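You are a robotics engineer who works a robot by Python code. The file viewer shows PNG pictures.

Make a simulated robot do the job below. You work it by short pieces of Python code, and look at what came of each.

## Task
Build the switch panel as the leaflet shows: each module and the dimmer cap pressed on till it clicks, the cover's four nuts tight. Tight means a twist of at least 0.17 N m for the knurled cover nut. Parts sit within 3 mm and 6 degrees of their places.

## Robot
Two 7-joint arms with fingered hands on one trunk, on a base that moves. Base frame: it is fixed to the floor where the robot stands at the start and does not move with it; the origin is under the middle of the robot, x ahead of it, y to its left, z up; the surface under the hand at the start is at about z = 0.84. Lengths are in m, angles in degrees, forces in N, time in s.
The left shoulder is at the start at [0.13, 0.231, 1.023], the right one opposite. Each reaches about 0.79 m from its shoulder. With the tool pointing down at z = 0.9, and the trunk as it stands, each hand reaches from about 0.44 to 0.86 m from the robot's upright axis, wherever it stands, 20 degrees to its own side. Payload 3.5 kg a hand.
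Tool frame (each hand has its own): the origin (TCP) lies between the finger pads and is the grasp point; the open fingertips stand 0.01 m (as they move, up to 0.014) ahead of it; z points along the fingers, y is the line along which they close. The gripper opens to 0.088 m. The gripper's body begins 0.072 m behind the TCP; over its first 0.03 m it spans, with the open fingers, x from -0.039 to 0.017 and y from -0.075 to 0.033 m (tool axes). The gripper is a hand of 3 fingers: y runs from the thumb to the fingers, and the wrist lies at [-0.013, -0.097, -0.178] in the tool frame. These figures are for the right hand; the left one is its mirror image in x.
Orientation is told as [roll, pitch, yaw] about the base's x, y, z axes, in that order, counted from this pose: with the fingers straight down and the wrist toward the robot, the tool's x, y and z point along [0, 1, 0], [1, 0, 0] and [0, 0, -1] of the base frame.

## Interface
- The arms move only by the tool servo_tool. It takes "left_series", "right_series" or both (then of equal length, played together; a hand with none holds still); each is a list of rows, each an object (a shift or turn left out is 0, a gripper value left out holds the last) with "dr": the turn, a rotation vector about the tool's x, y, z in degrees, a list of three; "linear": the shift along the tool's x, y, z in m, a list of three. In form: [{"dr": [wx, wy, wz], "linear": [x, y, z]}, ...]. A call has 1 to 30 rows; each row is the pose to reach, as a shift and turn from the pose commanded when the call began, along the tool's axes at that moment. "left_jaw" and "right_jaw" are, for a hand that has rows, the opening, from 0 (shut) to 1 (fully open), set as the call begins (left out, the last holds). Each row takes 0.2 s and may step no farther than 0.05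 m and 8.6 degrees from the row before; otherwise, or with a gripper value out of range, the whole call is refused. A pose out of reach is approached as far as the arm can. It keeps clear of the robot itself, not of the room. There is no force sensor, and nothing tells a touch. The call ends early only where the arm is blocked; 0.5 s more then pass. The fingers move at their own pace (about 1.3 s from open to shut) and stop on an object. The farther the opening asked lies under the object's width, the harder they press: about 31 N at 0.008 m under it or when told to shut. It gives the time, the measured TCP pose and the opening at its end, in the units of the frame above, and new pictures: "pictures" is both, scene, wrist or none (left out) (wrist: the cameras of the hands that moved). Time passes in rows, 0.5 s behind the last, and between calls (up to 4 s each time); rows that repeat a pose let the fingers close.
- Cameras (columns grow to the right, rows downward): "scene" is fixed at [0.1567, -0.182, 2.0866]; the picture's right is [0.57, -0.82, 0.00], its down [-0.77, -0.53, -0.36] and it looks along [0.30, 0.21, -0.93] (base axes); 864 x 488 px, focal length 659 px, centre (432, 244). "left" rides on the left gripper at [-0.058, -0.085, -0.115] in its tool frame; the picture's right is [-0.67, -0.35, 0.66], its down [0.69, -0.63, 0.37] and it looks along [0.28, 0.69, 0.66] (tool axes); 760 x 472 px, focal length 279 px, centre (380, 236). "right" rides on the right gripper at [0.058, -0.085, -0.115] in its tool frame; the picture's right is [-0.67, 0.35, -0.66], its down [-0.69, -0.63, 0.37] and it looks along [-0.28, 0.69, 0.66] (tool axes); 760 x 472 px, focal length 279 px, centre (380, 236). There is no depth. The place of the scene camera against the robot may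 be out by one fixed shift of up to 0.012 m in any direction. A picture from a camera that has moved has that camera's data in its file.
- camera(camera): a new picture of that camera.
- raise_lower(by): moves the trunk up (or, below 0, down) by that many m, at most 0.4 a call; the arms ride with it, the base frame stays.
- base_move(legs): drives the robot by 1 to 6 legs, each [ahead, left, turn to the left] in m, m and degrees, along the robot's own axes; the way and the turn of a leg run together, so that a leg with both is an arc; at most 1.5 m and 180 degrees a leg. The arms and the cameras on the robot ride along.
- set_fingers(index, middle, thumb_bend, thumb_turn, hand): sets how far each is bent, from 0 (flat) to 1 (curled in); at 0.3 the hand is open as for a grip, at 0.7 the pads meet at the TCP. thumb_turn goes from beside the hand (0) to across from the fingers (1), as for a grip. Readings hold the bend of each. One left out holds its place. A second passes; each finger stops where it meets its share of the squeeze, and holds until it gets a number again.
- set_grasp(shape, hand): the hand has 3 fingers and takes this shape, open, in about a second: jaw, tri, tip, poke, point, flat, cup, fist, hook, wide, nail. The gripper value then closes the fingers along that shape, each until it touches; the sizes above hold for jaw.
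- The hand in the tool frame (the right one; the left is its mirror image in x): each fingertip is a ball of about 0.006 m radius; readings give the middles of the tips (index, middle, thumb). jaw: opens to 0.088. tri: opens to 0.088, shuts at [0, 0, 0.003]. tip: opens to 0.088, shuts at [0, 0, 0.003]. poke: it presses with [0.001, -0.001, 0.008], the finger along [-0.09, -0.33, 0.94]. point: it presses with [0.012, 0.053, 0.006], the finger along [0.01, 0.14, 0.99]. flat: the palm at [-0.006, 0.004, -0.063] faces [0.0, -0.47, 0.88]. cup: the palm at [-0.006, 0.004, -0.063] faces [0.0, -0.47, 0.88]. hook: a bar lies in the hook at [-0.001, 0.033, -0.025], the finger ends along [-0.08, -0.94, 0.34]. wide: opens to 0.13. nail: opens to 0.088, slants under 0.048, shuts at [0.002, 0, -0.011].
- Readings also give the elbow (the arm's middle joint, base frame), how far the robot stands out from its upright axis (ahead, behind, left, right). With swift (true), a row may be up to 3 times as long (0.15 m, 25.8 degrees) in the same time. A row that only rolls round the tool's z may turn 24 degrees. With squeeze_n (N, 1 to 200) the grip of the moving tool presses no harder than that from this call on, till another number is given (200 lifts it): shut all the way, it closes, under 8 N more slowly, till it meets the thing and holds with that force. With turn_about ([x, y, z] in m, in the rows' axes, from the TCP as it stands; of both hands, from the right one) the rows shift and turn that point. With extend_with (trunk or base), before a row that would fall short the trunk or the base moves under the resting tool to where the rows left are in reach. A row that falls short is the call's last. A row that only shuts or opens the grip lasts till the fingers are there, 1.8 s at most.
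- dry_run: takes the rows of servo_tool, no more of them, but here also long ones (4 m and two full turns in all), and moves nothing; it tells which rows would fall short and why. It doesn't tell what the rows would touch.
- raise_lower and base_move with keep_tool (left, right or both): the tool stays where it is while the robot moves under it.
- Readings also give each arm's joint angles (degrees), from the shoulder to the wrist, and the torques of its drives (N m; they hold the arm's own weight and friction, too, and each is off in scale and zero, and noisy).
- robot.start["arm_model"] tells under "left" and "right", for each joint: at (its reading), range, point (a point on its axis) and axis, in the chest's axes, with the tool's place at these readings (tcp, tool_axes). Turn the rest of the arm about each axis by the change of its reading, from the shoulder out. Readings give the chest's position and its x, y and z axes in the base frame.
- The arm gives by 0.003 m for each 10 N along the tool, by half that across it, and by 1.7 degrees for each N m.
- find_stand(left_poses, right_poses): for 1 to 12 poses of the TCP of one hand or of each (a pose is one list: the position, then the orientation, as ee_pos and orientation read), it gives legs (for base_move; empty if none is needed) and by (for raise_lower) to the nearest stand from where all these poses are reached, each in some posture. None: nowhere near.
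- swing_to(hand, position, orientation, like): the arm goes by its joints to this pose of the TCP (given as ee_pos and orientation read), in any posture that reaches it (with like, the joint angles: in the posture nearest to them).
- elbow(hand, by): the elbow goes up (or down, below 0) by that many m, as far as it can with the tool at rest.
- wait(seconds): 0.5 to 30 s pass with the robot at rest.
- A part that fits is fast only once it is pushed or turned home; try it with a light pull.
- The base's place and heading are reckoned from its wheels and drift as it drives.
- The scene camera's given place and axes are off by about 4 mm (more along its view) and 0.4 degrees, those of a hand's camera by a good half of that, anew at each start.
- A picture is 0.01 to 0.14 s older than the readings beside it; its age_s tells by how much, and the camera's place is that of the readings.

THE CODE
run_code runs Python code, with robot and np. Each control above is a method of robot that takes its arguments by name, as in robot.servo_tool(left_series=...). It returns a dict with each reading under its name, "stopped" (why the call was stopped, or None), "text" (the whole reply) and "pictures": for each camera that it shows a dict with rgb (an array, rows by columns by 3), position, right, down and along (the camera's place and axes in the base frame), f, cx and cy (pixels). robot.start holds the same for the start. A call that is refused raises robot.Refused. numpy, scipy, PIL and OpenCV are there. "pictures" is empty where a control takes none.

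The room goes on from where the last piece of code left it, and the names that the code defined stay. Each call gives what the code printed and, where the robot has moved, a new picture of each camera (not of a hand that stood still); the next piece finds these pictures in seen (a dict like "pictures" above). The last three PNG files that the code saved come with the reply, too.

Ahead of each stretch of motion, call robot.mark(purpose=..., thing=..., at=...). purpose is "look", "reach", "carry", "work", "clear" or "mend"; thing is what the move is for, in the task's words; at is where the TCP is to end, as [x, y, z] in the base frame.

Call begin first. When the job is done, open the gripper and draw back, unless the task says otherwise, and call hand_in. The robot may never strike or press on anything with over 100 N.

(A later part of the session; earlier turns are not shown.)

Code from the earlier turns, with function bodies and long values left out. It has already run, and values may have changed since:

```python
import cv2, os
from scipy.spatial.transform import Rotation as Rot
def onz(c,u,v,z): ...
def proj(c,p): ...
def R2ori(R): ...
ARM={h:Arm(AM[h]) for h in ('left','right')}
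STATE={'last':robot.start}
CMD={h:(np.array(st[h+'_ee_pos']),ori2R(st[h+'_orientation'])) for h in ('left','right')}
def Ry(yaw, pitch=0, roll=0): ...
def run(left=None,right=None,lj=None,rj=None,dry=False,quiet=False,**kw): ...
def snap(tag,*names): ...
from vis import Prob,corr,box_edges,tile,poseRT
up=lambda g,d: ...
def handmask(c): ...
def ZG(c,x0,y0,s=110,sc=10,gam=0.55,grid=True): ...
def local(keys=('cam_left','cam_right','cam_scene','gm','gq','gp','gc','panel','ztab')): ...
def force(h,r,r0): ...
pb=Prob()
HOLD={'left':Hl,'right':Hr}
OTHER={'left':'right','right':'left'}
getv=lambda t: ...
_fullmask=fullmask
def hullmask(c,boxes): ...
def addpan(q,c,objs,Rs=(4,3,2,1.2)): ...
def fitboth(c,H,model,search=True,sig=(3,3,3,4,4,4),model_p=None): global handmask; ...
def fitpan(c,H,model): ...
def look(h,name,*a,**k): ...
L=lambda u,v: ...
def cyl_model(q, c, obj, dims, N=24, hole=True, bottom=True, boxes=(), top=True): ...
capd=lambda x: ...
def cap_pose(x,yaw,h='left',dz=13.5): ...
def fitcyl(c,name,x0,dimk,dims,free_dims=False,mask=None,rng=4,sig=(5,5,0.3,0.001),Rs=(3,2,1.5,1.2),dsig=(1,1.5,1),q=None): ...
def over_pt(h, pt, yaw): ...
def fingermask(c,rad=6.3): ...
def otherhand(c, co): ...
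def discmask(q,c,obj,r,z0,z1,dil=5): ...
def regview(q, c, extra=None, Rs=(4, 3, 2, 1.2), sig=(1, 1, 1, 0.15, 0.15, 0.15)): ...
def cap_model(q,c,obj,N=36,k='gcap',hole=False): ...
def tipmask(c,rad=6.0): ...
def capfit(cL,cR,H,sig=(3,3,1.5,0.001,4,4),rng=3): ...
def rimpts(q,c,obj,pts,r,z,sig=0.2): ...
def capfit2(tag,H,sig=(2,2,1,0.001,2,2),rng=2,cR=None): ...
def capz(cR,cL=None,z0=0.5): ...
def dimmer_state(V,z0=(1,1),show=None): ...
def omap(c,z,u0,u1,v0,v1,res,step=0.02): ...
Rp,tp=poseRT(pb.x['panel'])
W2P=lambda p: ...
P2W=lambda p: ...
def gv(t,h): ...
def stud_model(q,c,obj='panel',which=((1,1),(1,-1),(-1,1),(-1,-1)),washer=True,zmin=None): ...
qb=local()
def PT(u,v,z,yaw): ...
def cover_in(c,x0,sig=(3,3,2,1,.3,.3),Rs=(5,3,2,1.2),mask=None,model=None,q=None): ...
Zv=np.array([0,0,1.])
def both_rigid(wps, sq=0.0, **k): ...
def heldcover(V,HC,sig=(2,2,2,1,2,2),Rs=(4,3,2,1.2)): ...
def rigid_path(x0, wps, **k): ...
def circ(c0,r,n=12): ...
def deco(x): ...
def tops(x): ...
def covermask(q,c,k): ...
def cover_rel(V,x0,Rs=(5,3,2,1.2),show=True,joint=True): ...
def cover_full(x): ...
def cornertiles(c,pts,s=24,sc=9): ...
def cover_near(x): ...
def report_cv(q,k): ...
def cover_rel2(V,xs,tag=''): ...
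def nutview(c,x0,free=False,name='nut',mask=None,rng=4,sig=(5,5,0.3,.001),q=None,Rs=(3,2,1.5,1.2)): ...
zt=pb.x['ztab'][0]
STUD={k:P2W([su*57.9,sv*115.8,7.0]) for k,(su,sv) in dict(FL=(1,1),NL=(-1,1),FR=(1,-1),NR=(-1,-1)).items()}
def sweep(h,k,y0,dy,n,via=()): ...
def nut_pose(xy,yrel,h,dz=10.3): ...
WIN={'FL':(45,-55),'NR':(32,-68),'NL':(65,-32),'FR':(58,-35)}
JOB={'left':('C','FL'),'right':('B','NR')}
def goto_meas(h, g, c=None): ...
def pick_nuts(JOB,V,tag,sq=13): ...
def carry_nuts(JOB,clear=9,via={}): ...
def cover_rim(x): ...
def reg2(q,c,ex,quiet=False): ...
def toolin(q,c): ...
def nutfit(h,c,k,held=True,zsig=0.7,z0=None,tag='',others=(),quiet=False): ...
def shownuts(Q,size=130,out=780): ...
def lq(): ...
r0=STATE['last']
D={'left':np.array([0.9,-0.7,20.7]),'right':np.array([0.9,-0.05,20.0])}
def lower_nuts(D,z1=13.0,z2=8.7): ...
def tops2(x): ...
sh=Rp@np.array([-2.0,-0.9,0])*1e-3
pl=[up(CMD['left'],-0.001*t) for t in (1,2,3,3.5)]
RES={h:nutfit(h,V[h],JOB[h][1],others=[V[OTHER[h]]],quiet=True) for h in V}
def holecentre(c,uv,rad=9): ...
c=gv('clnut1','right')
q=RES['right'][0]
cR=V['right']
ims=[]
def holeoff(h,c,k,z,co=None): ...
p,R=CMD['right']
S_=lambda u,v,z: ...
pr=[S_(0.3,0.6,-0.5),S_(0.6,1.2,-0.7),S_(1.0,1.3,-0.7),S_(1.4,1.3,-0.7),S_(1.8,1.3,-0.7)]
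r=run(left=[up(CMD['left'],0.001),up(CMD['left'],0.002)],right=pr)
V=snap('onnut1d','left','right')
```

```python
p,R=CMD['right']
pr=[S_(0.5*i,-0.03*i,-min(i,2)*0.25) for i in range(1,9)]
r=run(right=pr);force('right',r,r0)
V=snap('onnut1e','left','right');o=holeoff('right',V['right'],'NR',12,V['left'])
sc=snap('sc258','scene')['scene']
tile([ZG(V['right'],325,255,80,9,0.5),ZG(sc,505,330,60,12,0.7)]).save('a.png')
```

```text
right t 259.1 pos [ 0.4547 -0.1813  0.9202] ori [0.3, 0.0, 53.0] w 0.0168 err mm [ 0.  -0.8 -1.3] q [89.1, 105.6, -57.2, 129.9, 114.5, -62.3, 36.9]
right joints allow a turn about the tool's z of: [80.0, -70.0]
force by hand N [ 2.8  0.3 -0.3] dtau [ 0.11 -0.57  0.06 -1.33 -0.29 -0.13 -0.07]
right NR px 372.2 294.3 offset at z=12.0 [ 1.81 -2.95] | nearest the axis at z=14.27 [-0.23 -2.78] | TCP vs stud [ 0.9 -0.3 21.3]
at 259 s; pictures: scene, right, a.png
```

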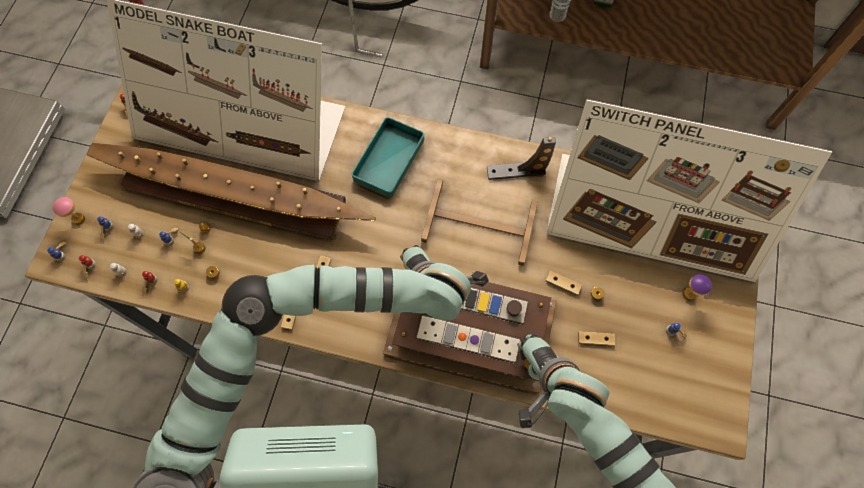

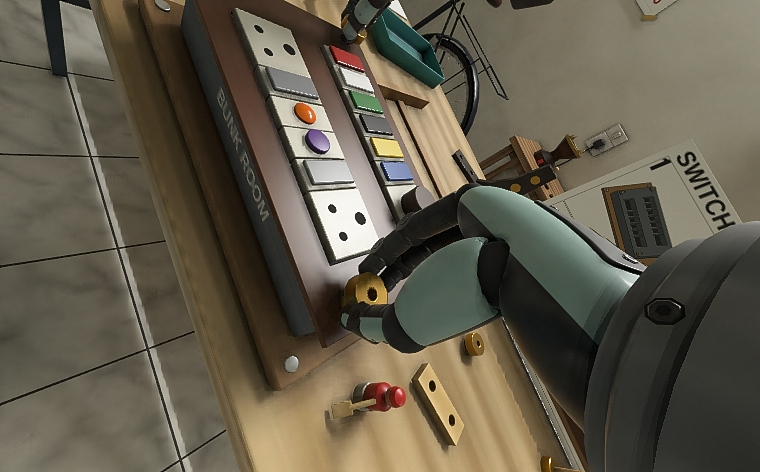

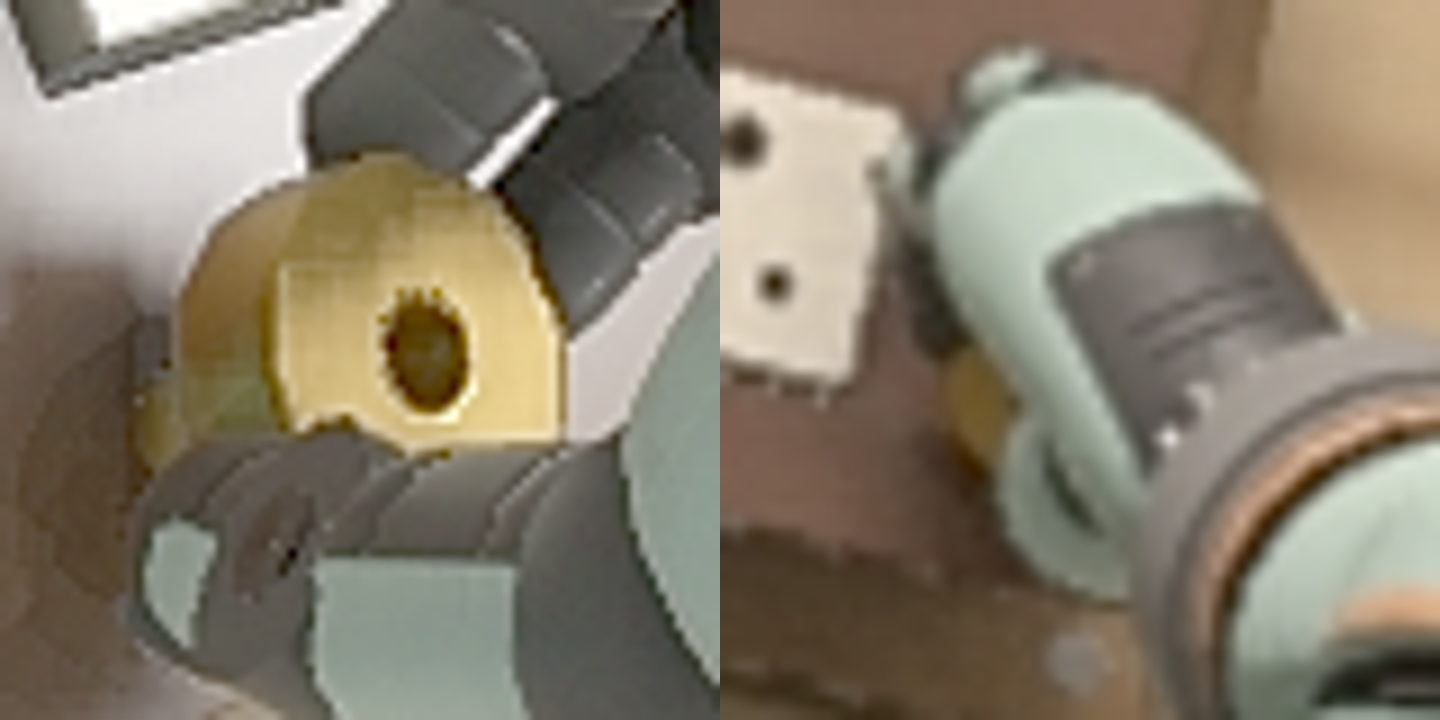

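```python
q=local();q.var('gnut',pb.x['gnut'],[1,1.5,.01,.5]);q.var('nA',[664.5,-217,zt+2,0],[5,5,5,.001]);fr=['nA','gnut'];ims=[]
for t,h in (('cldimmer','right'),('hvdimmer','right'),('hovcap','left'),('hovcap','right'),('relcap','left'),('hvcover','right'),('hovnut1','right'),('hvnut1','right'),('hovgray2','left')):
    c=gv(t,h);kv='v_'+h+t;q.var(kv,qb.x.get(kv,np.zeros(6)),(.6,.6,.6,.08,.08,.08));fr.append(kv);q.add(c,'nA',cap_model(q,c,'nA',24,'gnut',True),w=0.7)
q.fit(fr,(4,3,2,1.5));q.report(['nA','gnut'])
for it in q.items: 
    u,v=proj(q.cam(it['c']),q.world('nA',[0,0,4])).astype(int);ims.append(ZG(it['c'],u-30,v-30,60,7,0.45))
c=gv('seatcover','right');ims.append(ZG(c,475,415,60,7,0.45));c=gv('pugray2','left');ims.append(ZG(c,237,335,60,7,0.45));c=gv('clnut1','right');ims.append(ZG(c,395,85,60,7,0.45))
tile(ims,4).save('a.png')
```

```text
nA [ 664.97 -217.68  845.13    0.  ] +- [0.41 0.26 0.48 0.  ]
gnut [11.96  9.59  0.    3.46] +- [0.06 0.18 0.01 0.08]
   right cldimmer nA n 55 med 0.4
   right hvdimmer nA n 46 med 0.22
   left hovcap nA n 49 med 0.24
   right hovcap nA n 50 med 0.13
   left relcap nA n 50 med 0.24
   right hvcover nA n 38 med 0.41
   right hovnut1 nA n 40 med 0.28
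   right hvnut1 nA n 37 med 0.21
   left hovgray2 nA n 24 med 0.2
at 259 s; pictures: a.png
```

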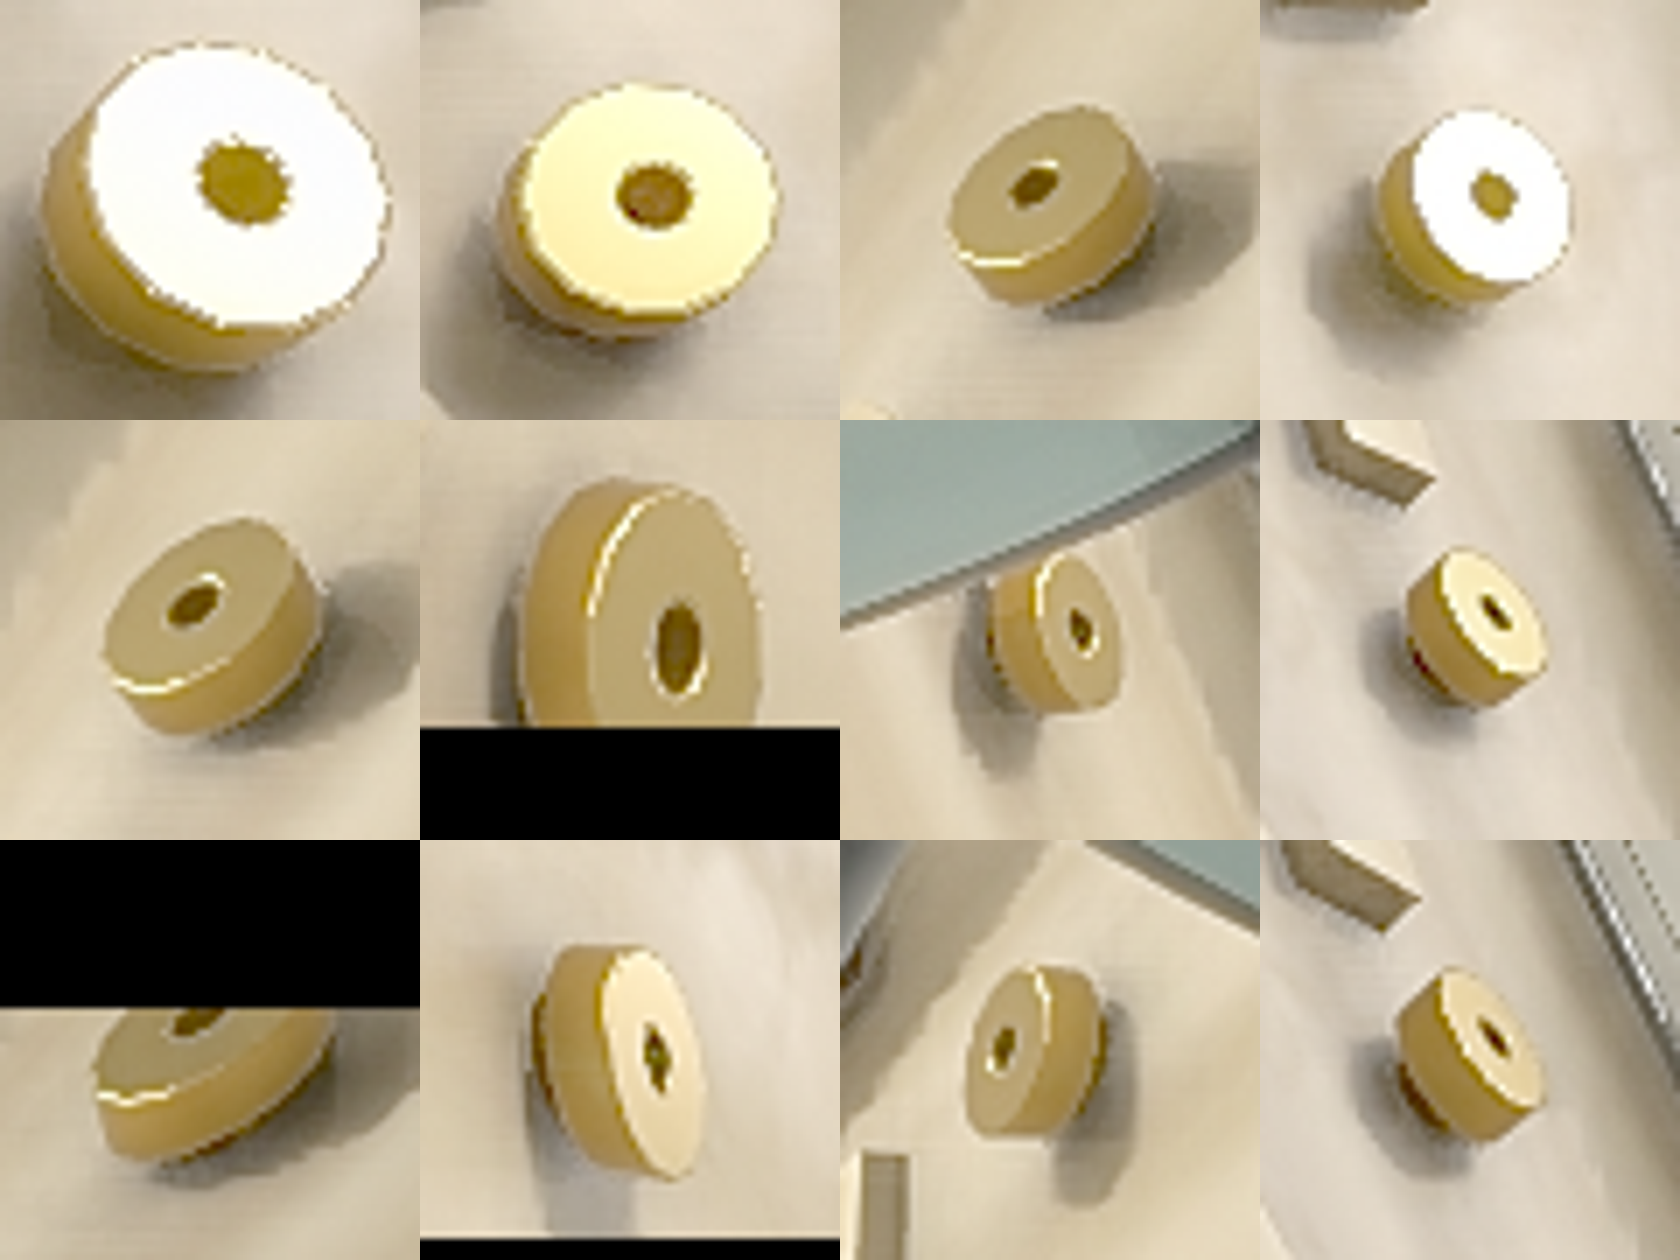

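```python
c=V['right'];q=o[3];kv='v_right'+c['tag'];print(q.x[kv],W2P(q.x['cv'][:3]*1e-3),q.x['cv'][3])
def reg2(q,c,ex,quiet=False,inits=None):
    kv='v_'+c['name']+c['tag'];m=_fullmask(c)|handmask(c)|ex;it=q.items;best=None;cv0=q.x['cv'].copy()
    for d0 in (inits or [np.zeros(6),REG0.get(c['name'],np.zeros(6))]):
        q.x['cv']=cv0.copy();q.var(kv,d0,(1.5,1.5,1.5,.15,.15,.15),mean=np.zeros(6));q.items=[]
        q.add(c,'panel',lambda x:(deco(x)[0]+[e for i,e in enumerate(tops2(x)[0][72:]) if i%4<2],tops2(x)[1],None),mask=m);q.add(c,'cv',cover_rim,mask=m,w=1.0);q.fit([kv],(6,4,2.5));q.items=[]
        q.add(c,'panel',tops2,mask=m);q.add(c,'cv',cover_rim,mask=m,w=0.8);q.fit([kv,'cv'],(1.5,1.2))
        sc_=sum(np.exp(-(q.eres(i_,q.x)/0.5)**2).sum() for i_ in q.items if i_.get('m') is not None)
        if best is None or sc_>best[0]: best=(sc_,q.x[kv].copy(),q.x['cv'].copy(),q.items)
    q.x[kv],q.x['cv'],q.items=best[1:];REG0[c['name']]=best[1].copy()
    if not quiet: q.report([kv])
    out=q.items;q.items=it;return out
REG0={'right':np.array([0,-2.5,0.5,-0.2,0,0.1])}
pb.x['cv']=np.r_[P2W([0.1,0.2,7.15])*1e3,20.85]
q2=lq();ex=np.zeros((472,760),np.uint8);cv2.circle(ex,(365,295),34,1,-1);q2.items=reg2(q2,c,(ex>0)|otherhand(c,V['left']))
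q.items=[];q.add(c,'panel',tops2,mask=_fullmask(c));q.add(c,'cv',cover_rim,mask=_fullmask(c))
tile([q.draw(c,(240,120,440,360),4),q2.draw(c,(240,120,440,360),4)]).save('a.png')
o=holeoff('right',c,'NR',12.4,V['left'])
```

```text
[ 2.0741 -0.6854 -0.6656  0.0363 -0.395   0.1334] [0.1901 0.4625 7.3257] 20.80056670078777
v_rightonnut1e [ 0.46 -2.45  0.24 -0.07 -0.1   0.08] +- [0.14 0.14 0.18 0.04 0.04 0.02]
   right onnut1e panel n 571 med 0.19
   right onnut1e cv n 126 med 0.05
right NR px 372.2 294.3 offset at z=12.4 [ 1.32 -1.1 ] | nearest the axis at z=13.95 [-0.09 -0.98] | TCP vs stud [ 1.2  1.5 20.7]
at 259 s; pictures: a.png
```

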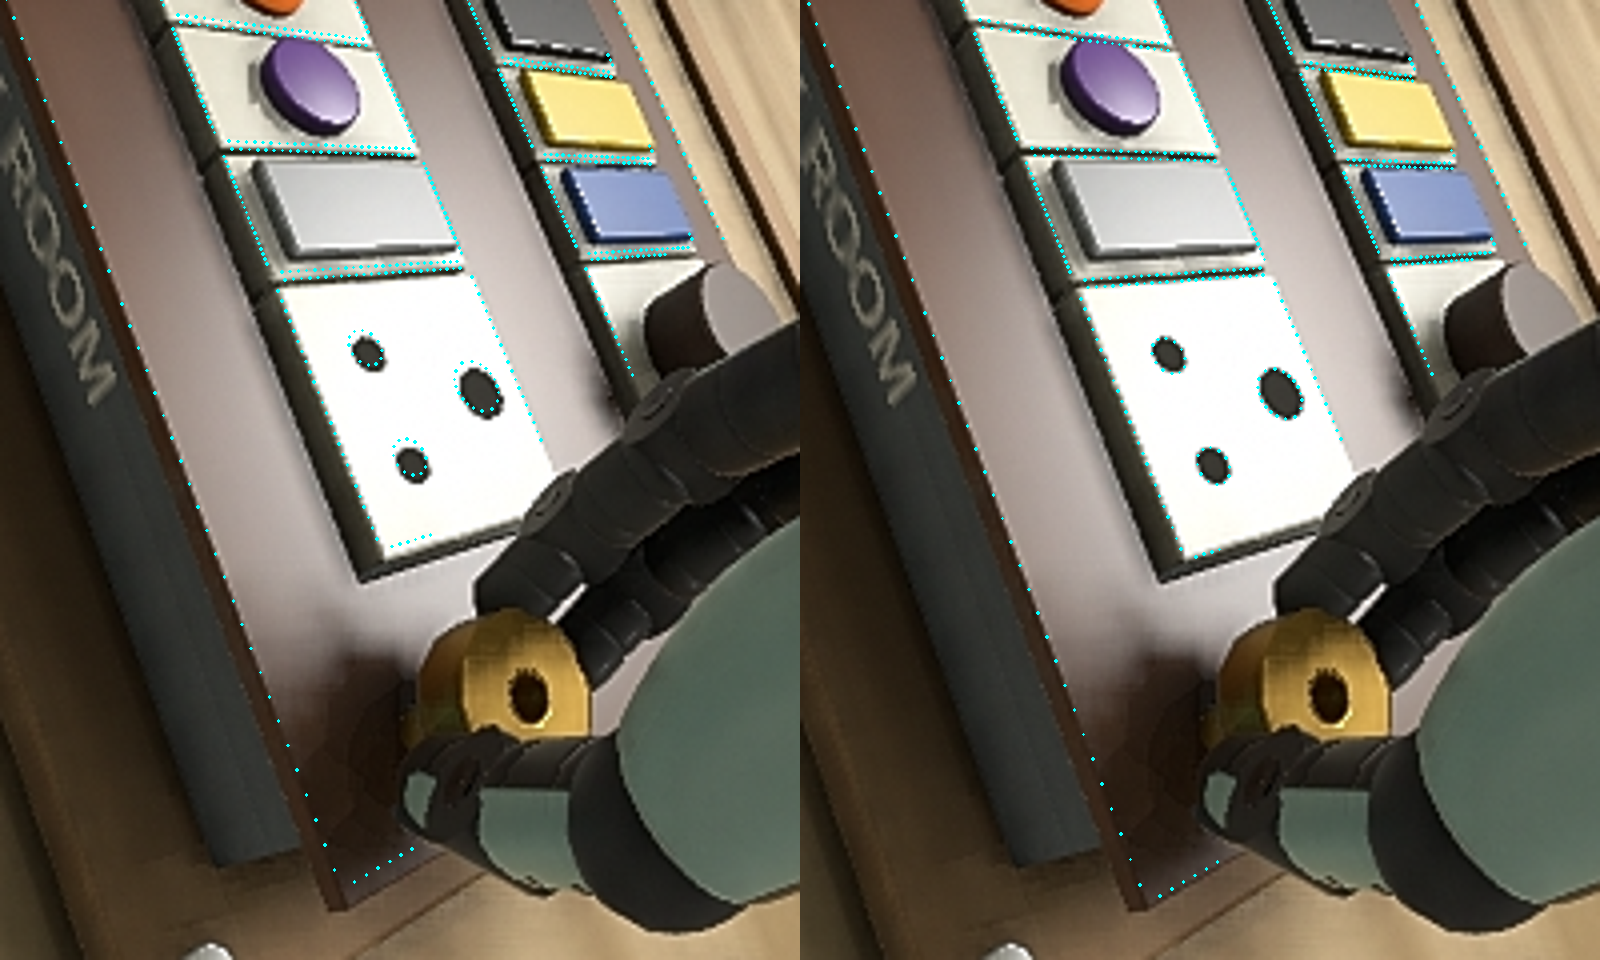

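```python
p,R=CMD['right']
pr=[S_(-0.5,0.6,-0.5),S_(-0.9,1.0,-1.5),S_(-0.9,1.0,-3),S_(-0.9,1.0,-4.5),S_(-0.9,1.0,-5.5),S_(-0.9,1.0,-6.3)]
r=run(right=pr);force('right',r,r0);print(r['right_fingertips'])
V=snap('thr1','left','right');o=holeoff('right',V['right'],'NR',8.3,V['left']);o=holeoff('left',V['left'],'FL',8.3)
tile([ZG(V['left'],360,255,80,9,0.6),ZG(V['right'],325,255,80,9,0.6)]).save('a.png')
```

```text
right t 260.4 pos [ 0.4537 -0.1793  0.9172] ori [0.2, -0.1, 53.0] w 0.0171 err mm [0.2 0.6 2. ] q [88.4, 105.4, -57.5, 130.4, 113.1, -61.5, 37.2]
right joints allow a turn about the tool's z of: [80.0, -70.0]
force by hand N [ 3.2  0.1 -4.3] dtau [-1.35 -0.66 -1.23 -0.98 -0.32 -0.43 -0.06]
[[0.0045, 0.0126, 0.0027], [-0.0097, 0.0127, 0.003], [0.0008, -0.0155, 0.0026]]
right NR px 373.2 294.0 offset at z=8.3 [0.49 0.2 ] | nearest the axis at z=8.81 [0.02 0.24] | TCP vs stud [ 0.4  2.8 15.9]
left FL px 394.0 289.8 offset at z=8.3 [-0.13  0.97] | nearest the axis at z=9.34 [-0.3   0.05] | TCP vs stud [-1.3  3.  14.3]
at 260 s; pictures: scene, right, a.png
```

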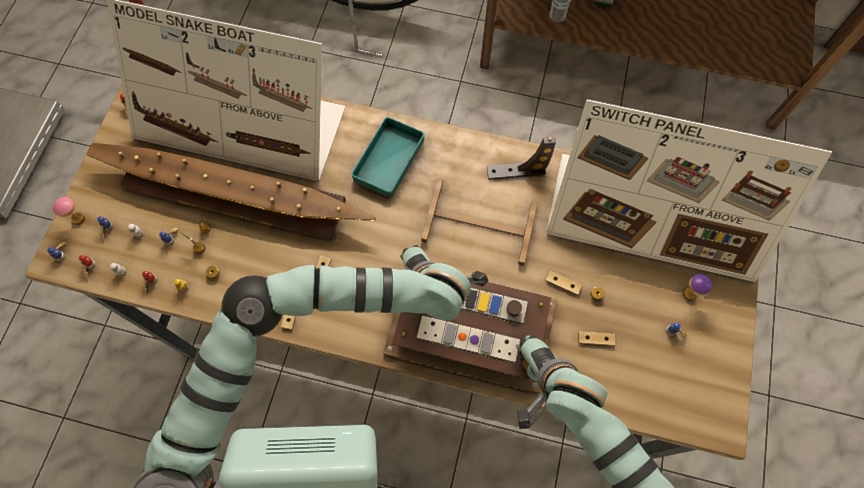

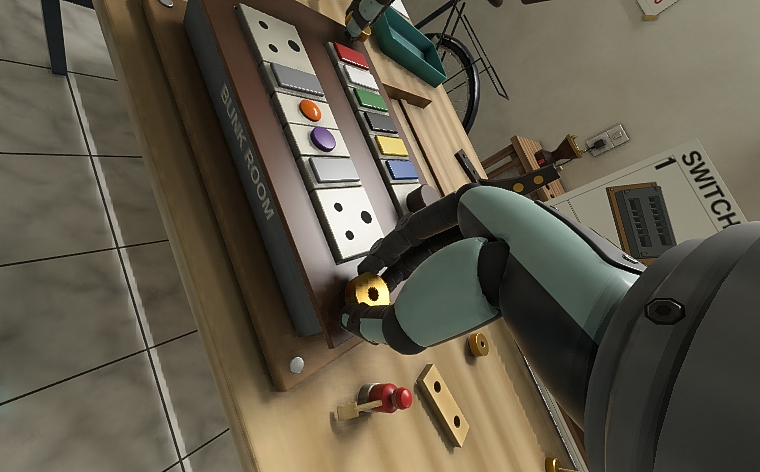

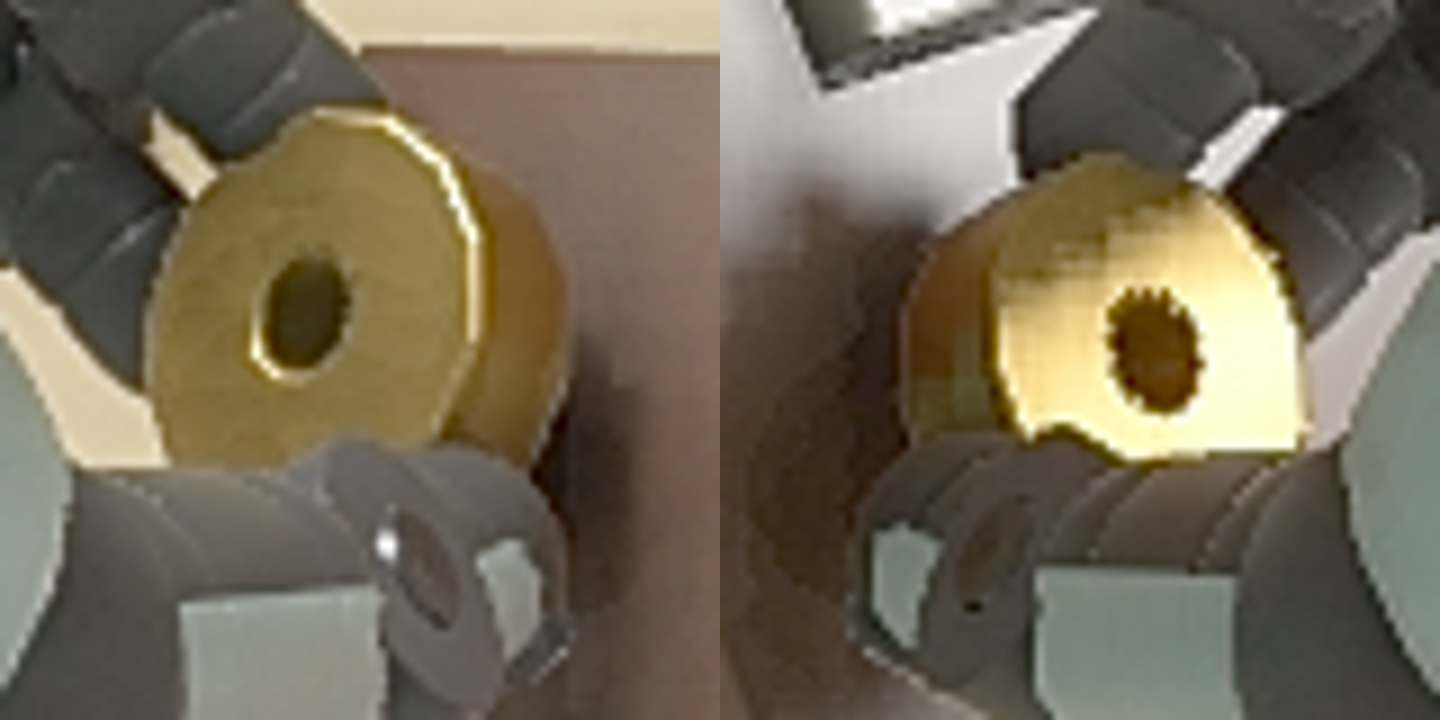

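```python
PIV={'left':np.array([-1.3,-0.3,0])*1e-3,'right':np.array([-2.0,-1.0,0])*1e-3}
def turnrows(h,deg,dz=0,step=8.4,shift=(0,0,0),start=None,piv=None,ease=2):
    p,R=start or CMD[h];piv=PIV[h] if piv is None else piv;c0=p+R@piv;N=1
    while True:
        k=np.arange(N);sp=np.minimum(np.minimum((k+1)/ease,(N-k)/ease),1)*step
        if sp.sum()>=abs(deg):break
        N+=1
    out=[]
    for s in np.cumsum(sp)/sp.sum():
        R2=Rot.from_euler('z',deg*s,degrees=True).as_matrix()@R;out.append((c0+s*(np.array(shift)+Zv*dz*1e-3)-R2@piv,R2))
    return out
def wrench(h,r,r0):
    CR=np.array(r['chest axes']).T
    p,R,pts_,axs=ARM[h].fk(r[h+'_joint angles']);J=np.vstack([np.cross(axs,p-pts_).T,axs.T])
    dt=np.array(r[h+'_joint torques'])-np.array(r0[h+'_joint torques']);wgt=np.array([.4,.4,.3,.3,.1,.1,.05])
    A=np.vstack([J.T/wgt[:,None],np.diag([0.15,0.15,0.1,12,12,0.5])]);A[-3:,3:]=A[-3:,3:]@CR;w=np.linalg.lstsq(A,np.r_[dt/wgt,np.zeros(6)],rcond=None)[0]
    print(h,'F',(Rp.T@CR@w[:3]).round(1),'M',(CR@w[3:]).round(2),'dtau',dt.round(2));return CR@w[3:]
a={h:turnrows(h,-100,-0.7) for h in JOB};rr=run(**a,dry=True)
if 'every row' in rr['text']:
    robot.mark(purpose='work',thing='cover nut',at=a['right'][-1][0].tolist())
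    r=run(**a);print(r['left_fingertips'],r['right_fingertips'],r['left_joint torques'],r['right_joint torques'])
    V=snap('turn1','left','right')
```

```text
13 rows; every row is in reach
left fingertips at the last pose, as now bent (base frame): [[0.49, 0.063, 0.911], [0.495, 0.077, 0.911], [0.468, 0.084, 0.912]]
right fingertips at the last pose, as now bent (base frame): [[0.469, -0.188, 0.911], [0.459, -0.198, 0.911], [0.446, -0.17, 0.912]]
left t 263.5 pos [0.4814 0.0765 0.9161] ori [0.1, -0.1, -33.7] w 0.0157 err mm [1.2 0.8 2.1] q [100.5, 41.1, -54.4, 90.4, 102.4, -84.3, 40.5]
right t 263.5 pos [ 0.4572 -0.1803  0.9157] ori [-0.1, -0.1, -47.0] w 0.0175 err mm [0.6 1.  1.2] q [154.5, 70.6, -127.5, 126.1, 127.4, -108.3, 173.3]
left joints allow a turn about the tool's z of: [80.0, -120.0]
right joints allow a turn about the tool's z of: [10.0, -160.0]
[[-0.0052, 0.0143, 0.0029], [0.0087, 0.0111, 0.003], [0.0004, -0.0147, 0.0013]] [[0.0052, 0.0122, 0.0026], [-0.0085, 0.014, 0.0025], [-0.0005, -0.0153, 0.0017]] [15.51, 3.43, 5.73, 2.19, 0.44, 0.08, 0.0] [9.22, -1.09, 0.52, -1.42, 0.46, -0.25, -0.04]
at 263 s; pictures: scene, right, left
```

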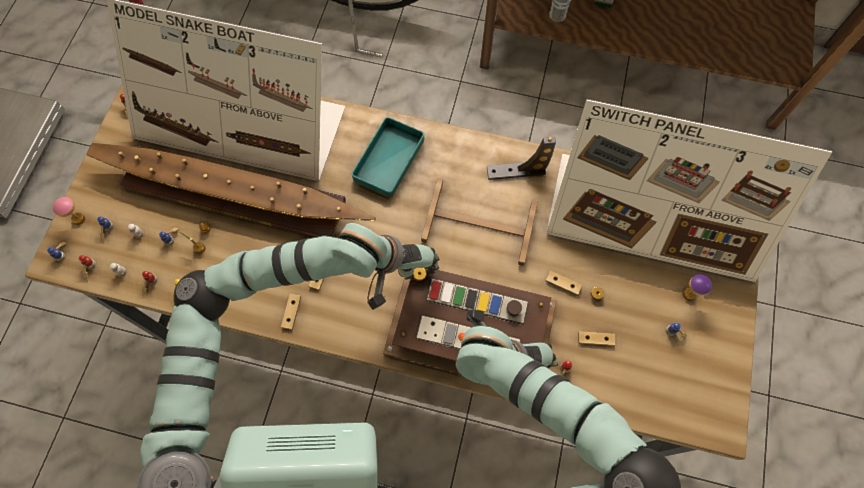

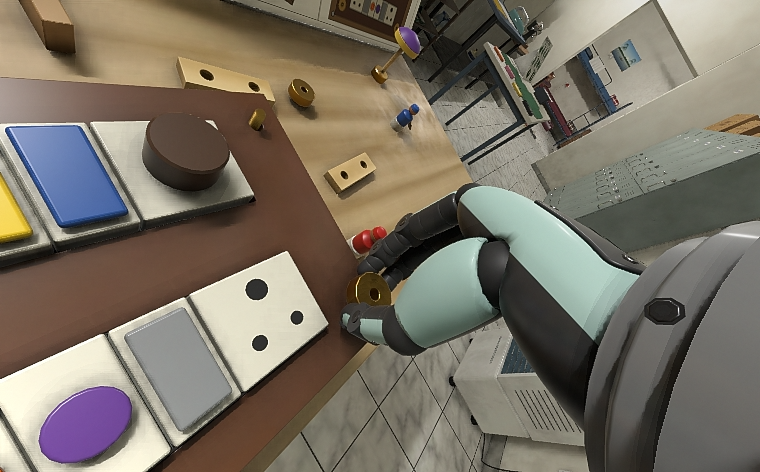

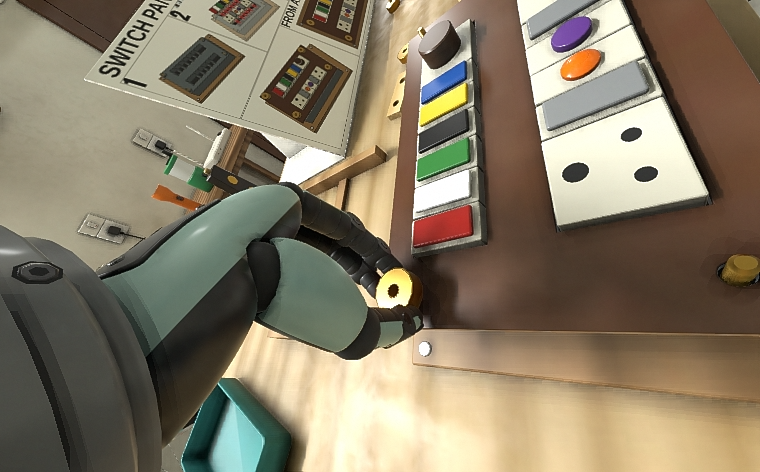

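```python
REG0={}
def nutz(V,z=7):
    out={}
    for h in V:
        if h in JOB: out[h]=holeoff(h,V[h],JOB[h][1],z,V.get(OTHER[h]))
    return out
O=nutz(V)
ims=[]
for h in V:
    q=O[h][3];q.items=[];q.add(V[h],'panel',tops2,mask=_fullmask(V[h]));q.add(V[h],'cv',cover_rim,mask=_fullmask(V[h]));ims.append(q.draw(V[h],(360,100,660,400) if h=='left' else (120,100,420,400),2.6))
tile(ims+[ZG(V['left'],360,255,80,9,0.6),ZG(V['right'],325,255,80,9,0.6)]).save('a.png')
```

```text
left FL px 393.3 290.8 offset at z=7.0 [ 1.74 -0.75] | nearest the axis at z=9.12 [-0.04 -0.1 ] | TCP vs stud [ 2.1  0.1 14.7]
right NR px 374.4 294.0 offset at z=7.0 [ 0.09 -1.23] | nearest the axis at z=8.25 [ 0.38 -0.1 ] | TCP vs stud [ 2.9 -1.4 13.9]
at 263 s; pictures: a.png
```

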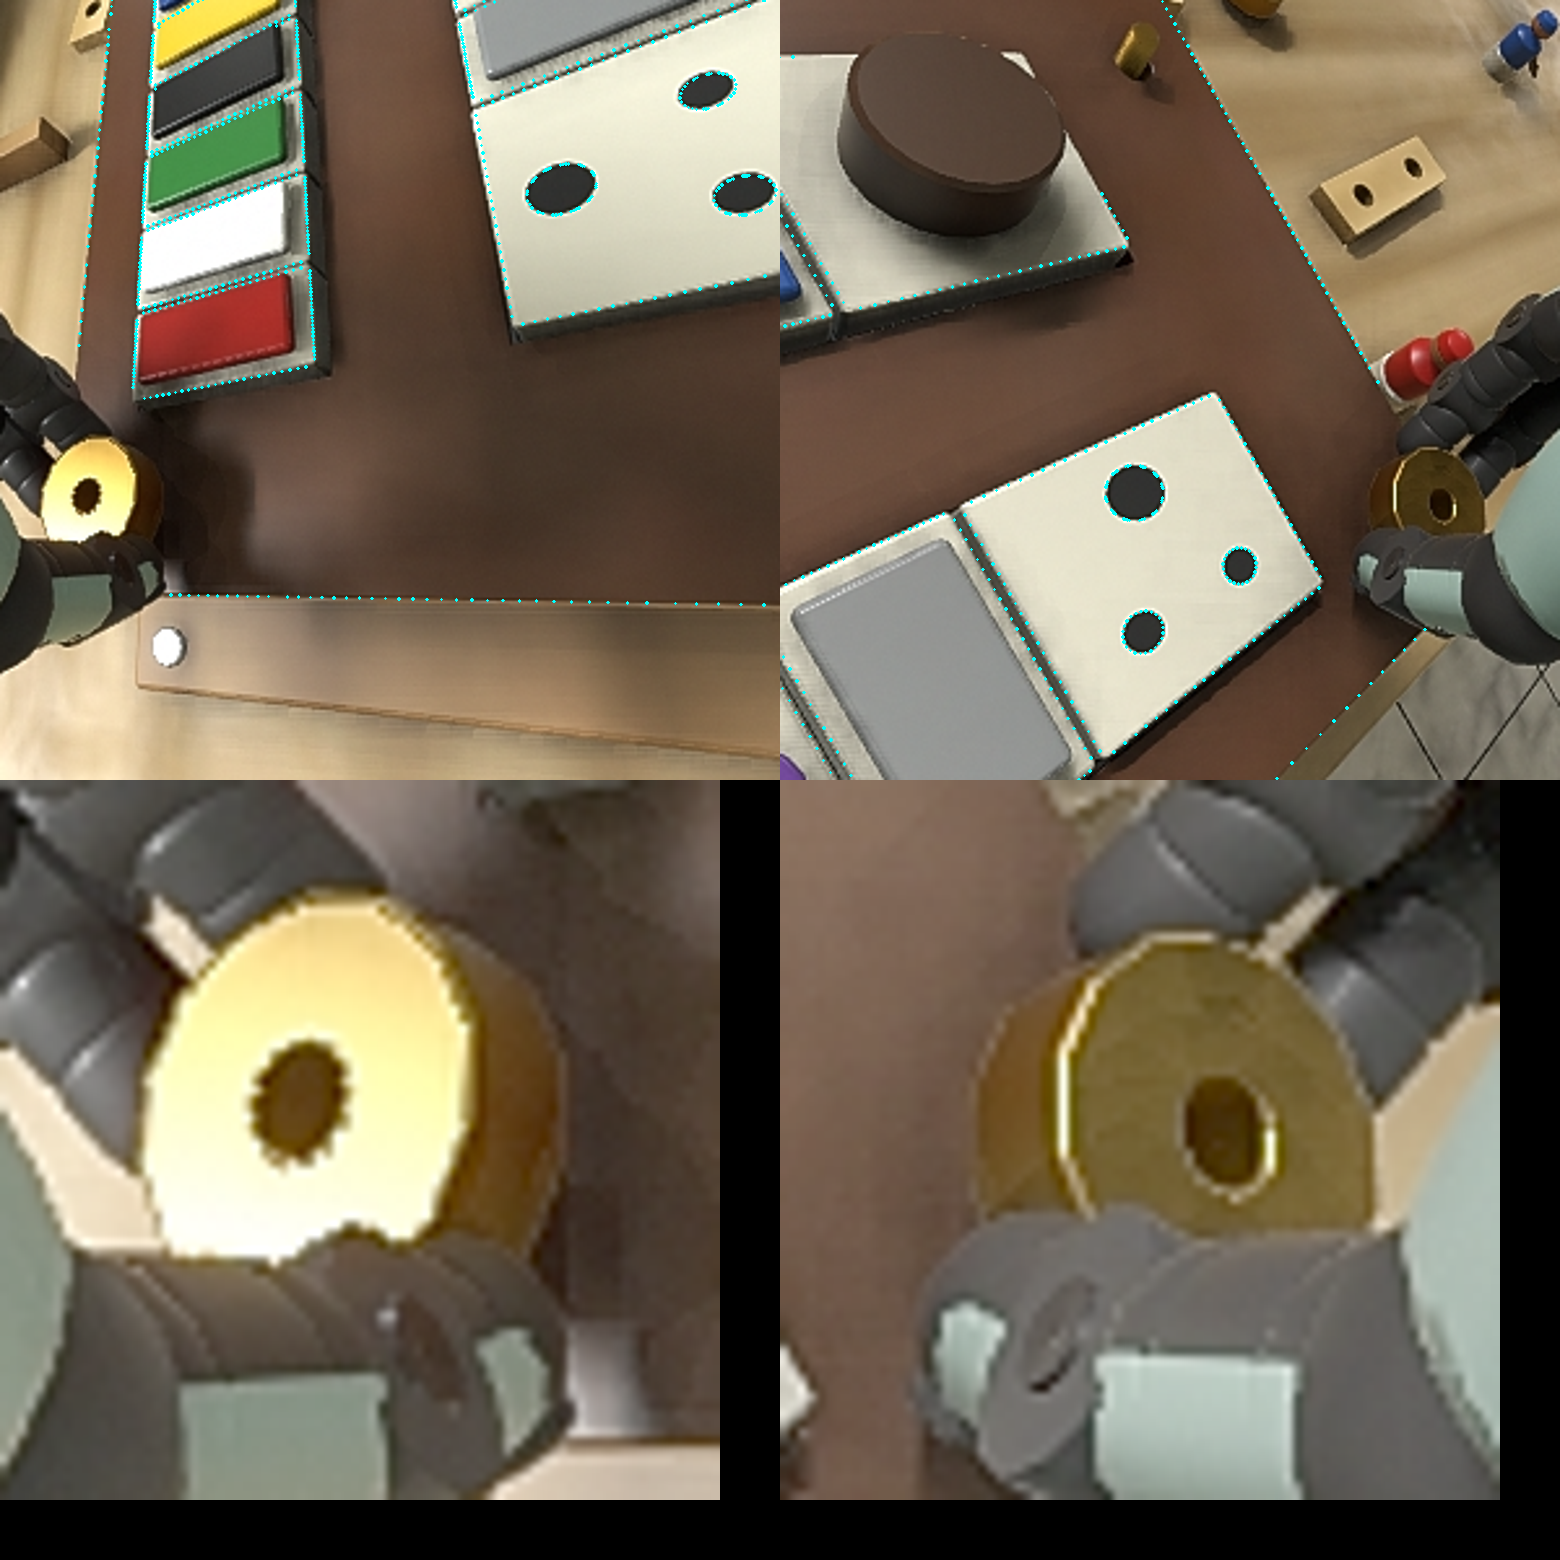

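```python
WIN['NR']=(34,-62);WIN['FL']=(46,-56)
HE={'left':np.array([-0.4,-0.6]),'right':np.array([0.0,-1.3])}   # wanted nut centre in the (camera's) tool frame
TRUEPIV={'left':np.array([0.3,0,0])*1e-3,'right':np.array([-0.8,0,0])*1e-3}
def yawrel(h): return (R2ori(CMD[h][1])[2]-21+180)%360-180
def open_back(tg,jaw=0.40,step=17):
    a={}
    for h,pt in tg.items():
        p,R=CMD[h];Rg_=Ry(21+yawrel(h),0,0);deg=WIN[JOB[h][1]][0]-yawrel(h)
        a[h]=[(p,R),(np.array(pt),Rg_)]+turnrows(h,deg,start=(np.array(pt),Rg_),piv=np.zeros(3),step=step);a[h[0]+'j']=jaw
    return run(**a,quiet=True)
START={}
START['left']=np.array([0.4781,0.0756,0.9147])+Rp@np.array([1.0,-1.0,5.0])*1e-3
START['right']=np.array([0.4535,-0.1799,0.9152])+Rp@np.array([0.2,-1.5,3.8])*1e-3
print({h:((START[h]-CMD[h][0])*1e3).round(1) for h in START})
t0=STATE['last']['t'];r=open_back(START);print(r['t']-t0,[(h,r[h+'_ee_pos'],r[h+'_orientation'],r[h+'_width']) for h in JOB])
V=snap('back1','left','right');O=nutz(V,8.5);rfree=r
tile([ZG(V['left'],355,245,110,7,0.6),ZG(V['right'],305,245,110,7,0.6)]).save('a.png')
```

```text
{'left': array([-0.8, -0.7,  5.7]), 'right': array([-2.4,  0. ,  4.5])}
left joints allow a turn about the tool's z of: [190.0, -20.0]
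right joints allow a turn about the tool's z of: [110.0, -60.0]
3.3999999999999773 [('left', [0.4789, 0.0765, 0.9207], [-0.2, 0.0, 67.2], 0.0339), ('right', [0.4543, -0.1809, 0.9174], [0.3, 0.1, 54.9], 0.0349)]
left FL px 396.6 292.5 offset at z=8.5 [-0.17 -0.25] | nearest the axis at z=8.18 [-0.13  0.02] | TCP vs stud [-0.6  1.2 17.6]
right NR px 368.9 292.5 offset at z=8.5 [0.08 0.2 ] | nearest the axis at z=8.58 [0.01 0.2 ] | TCP vs stud [ 1.1  1.2 17.5]
at 267 s; pictures: scene, right, left, a.png
```

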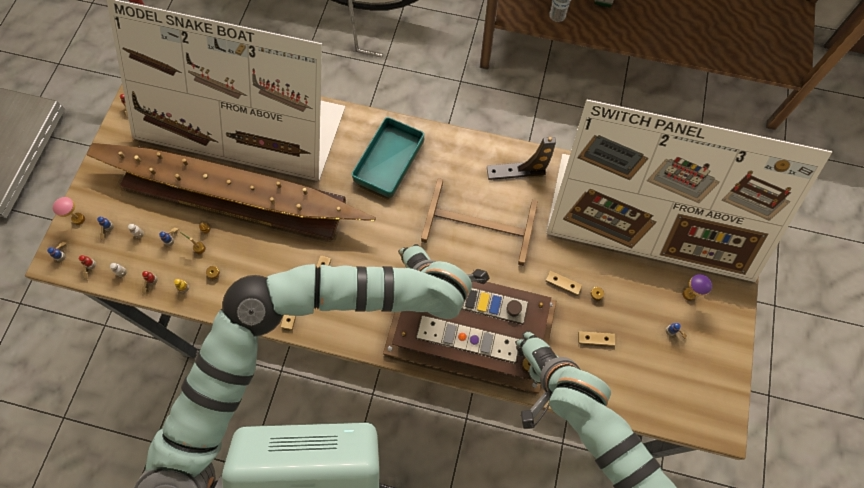

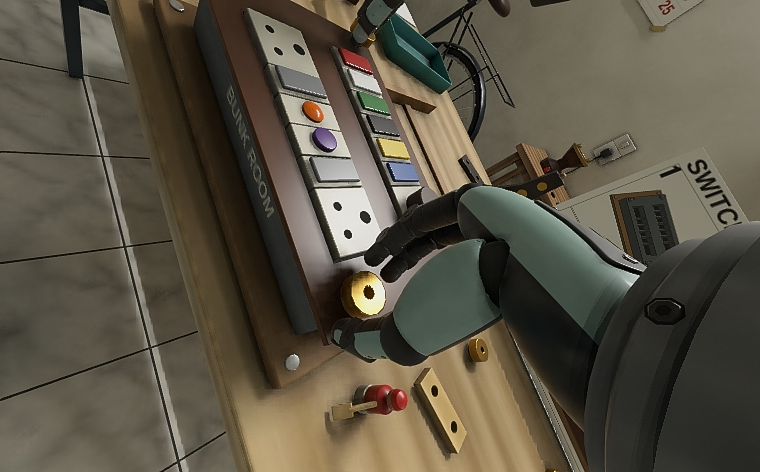

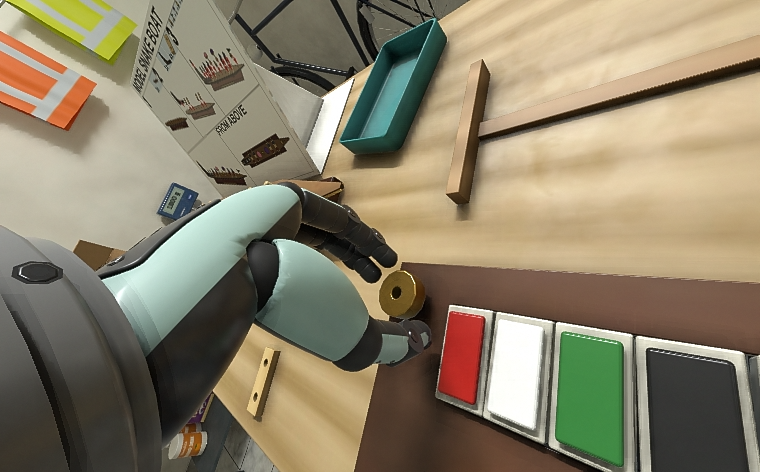

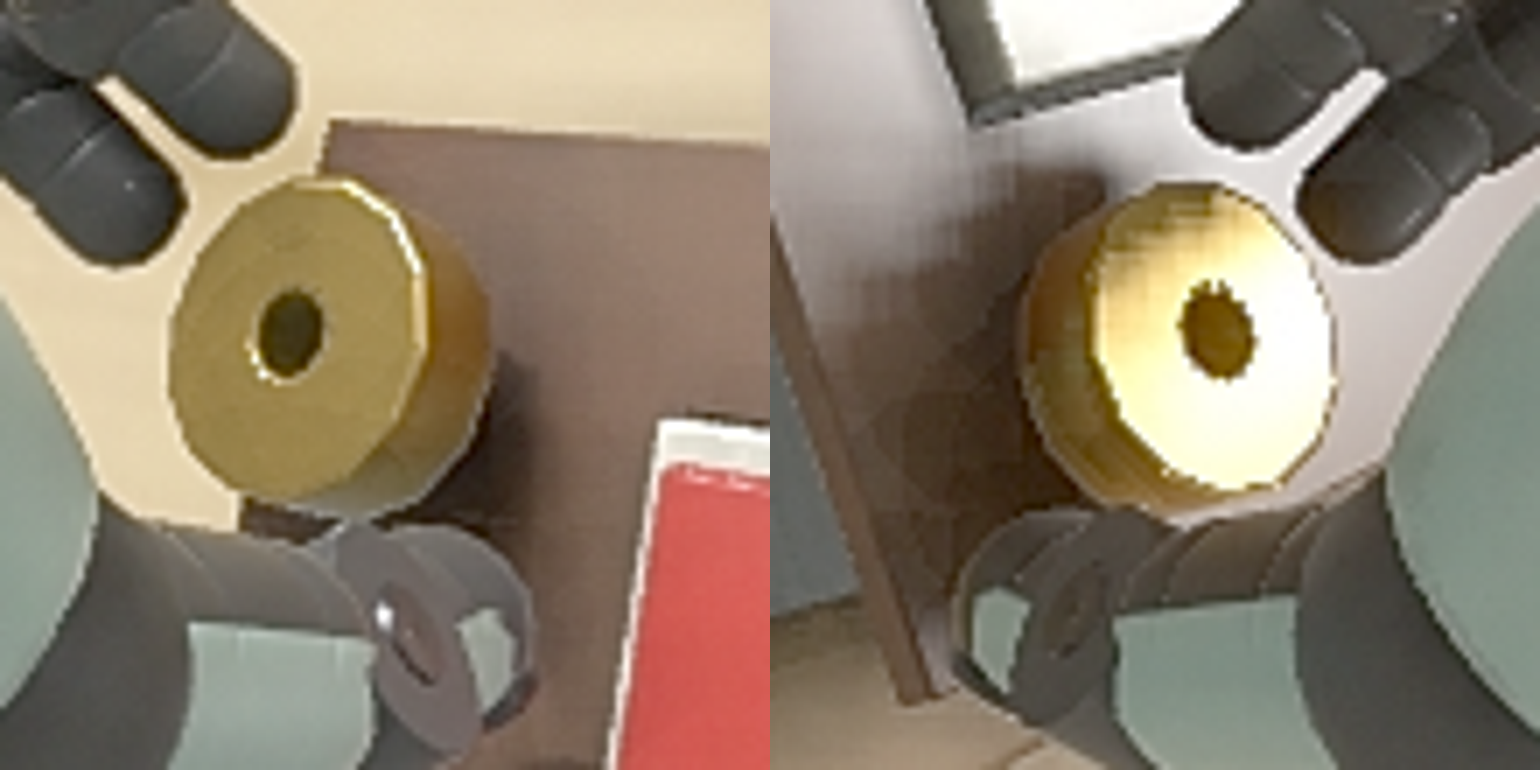

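```python
import inspect
V=snap('n0','left','right','scene')
O=nutz(V,8.5)
from PIL import Image
Image.fromarray(np.hstack([V['left']['rgb'],V['right']['rgb']])).save('a.png')
Image.fromarray(V['scene']['rgb']).save('b.png')
print(STATE['last']['text'])
```

```text
left FL px 396.6 292.5 offset at z=8.5 [-0.16 -0.24] | nearest the axis at z=8.20 [-0.12  0.02] | TCP vs stud [-0.6  1.2 17.6]
right NR px 368.9 292.5 offset at z=8.5 [0.08 0.2 ] | nearest the axis at z=8.58 [0.01 0.2 ] | TCP vs stud [ 1.1  1.2 17.5]
t: 266.9
left_ee_pos: [0.4789, 0.0765, 0.9207]
left_orientation: [-0.2, 0.0, 67.2]
left_width: 0.0339
left_shape: jaw
left_bend: [0.54, 0.54, 0.56, 1.0]
left_fingertips: [[-0.0053, 0.0228, 0.0031], [0.0091, 0.0231, 0.0033], [0.0, -0.0239, 0.0026]]
left_joint angles: [132.5, 24.3, -93.6, 74.2, 128.6, -122.9, 162.7]
left_joint torques: [18.36, 6.04, 6.95, -2.54, -0.37, -0.29, -0.03]
left_elbow: [0.2323, 0.1992, 1.1344]
right_ee_pos: [0.4543, -0.1809, 0.9174]
right_orientation: [0.3, 0.1, 54.9]
right_width: 0.0349
right_shape: jaw
right_bend: [0.55, 0.55, 0.55, 1.0]
right_fingertips: [[0.005, 0.023, 0.0026], [-0.0105, 0.0229, 0.0033], [0.0, -0.0245, 0.001]]
right_joint angles: [132.1, 106.5, -103.8, 130.1, 113.7, -58.0, 31.9]
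right_joint torques: [7.26, -1.33, 3.04, -2.14, 0.04, 0.26, 0.08]
right_elbow: [0.267, -0.5229, 1.1109]
left joints allow a turn about the tool's z of: [190.0, -20.0]
right joints allow a turn about the tool's z of: [110.0, -60.0]
trunk travel left (down, up): [-0.101, 0.354]
robot x, y, heading: [-0.088, -0.1056, 20.5]
stands out: [0.634, 0.262, 0.296, 0.589]
chest position: [-0.0183, -0.0832, 1.0085]
chest axes: [[0.8855, 0.329, -0.3282], [-0.3478, 0.9376, 0.0014], [0.3081, 0.1129, 0.9446]]
at 267 s; pictures: a.png, b.png
```

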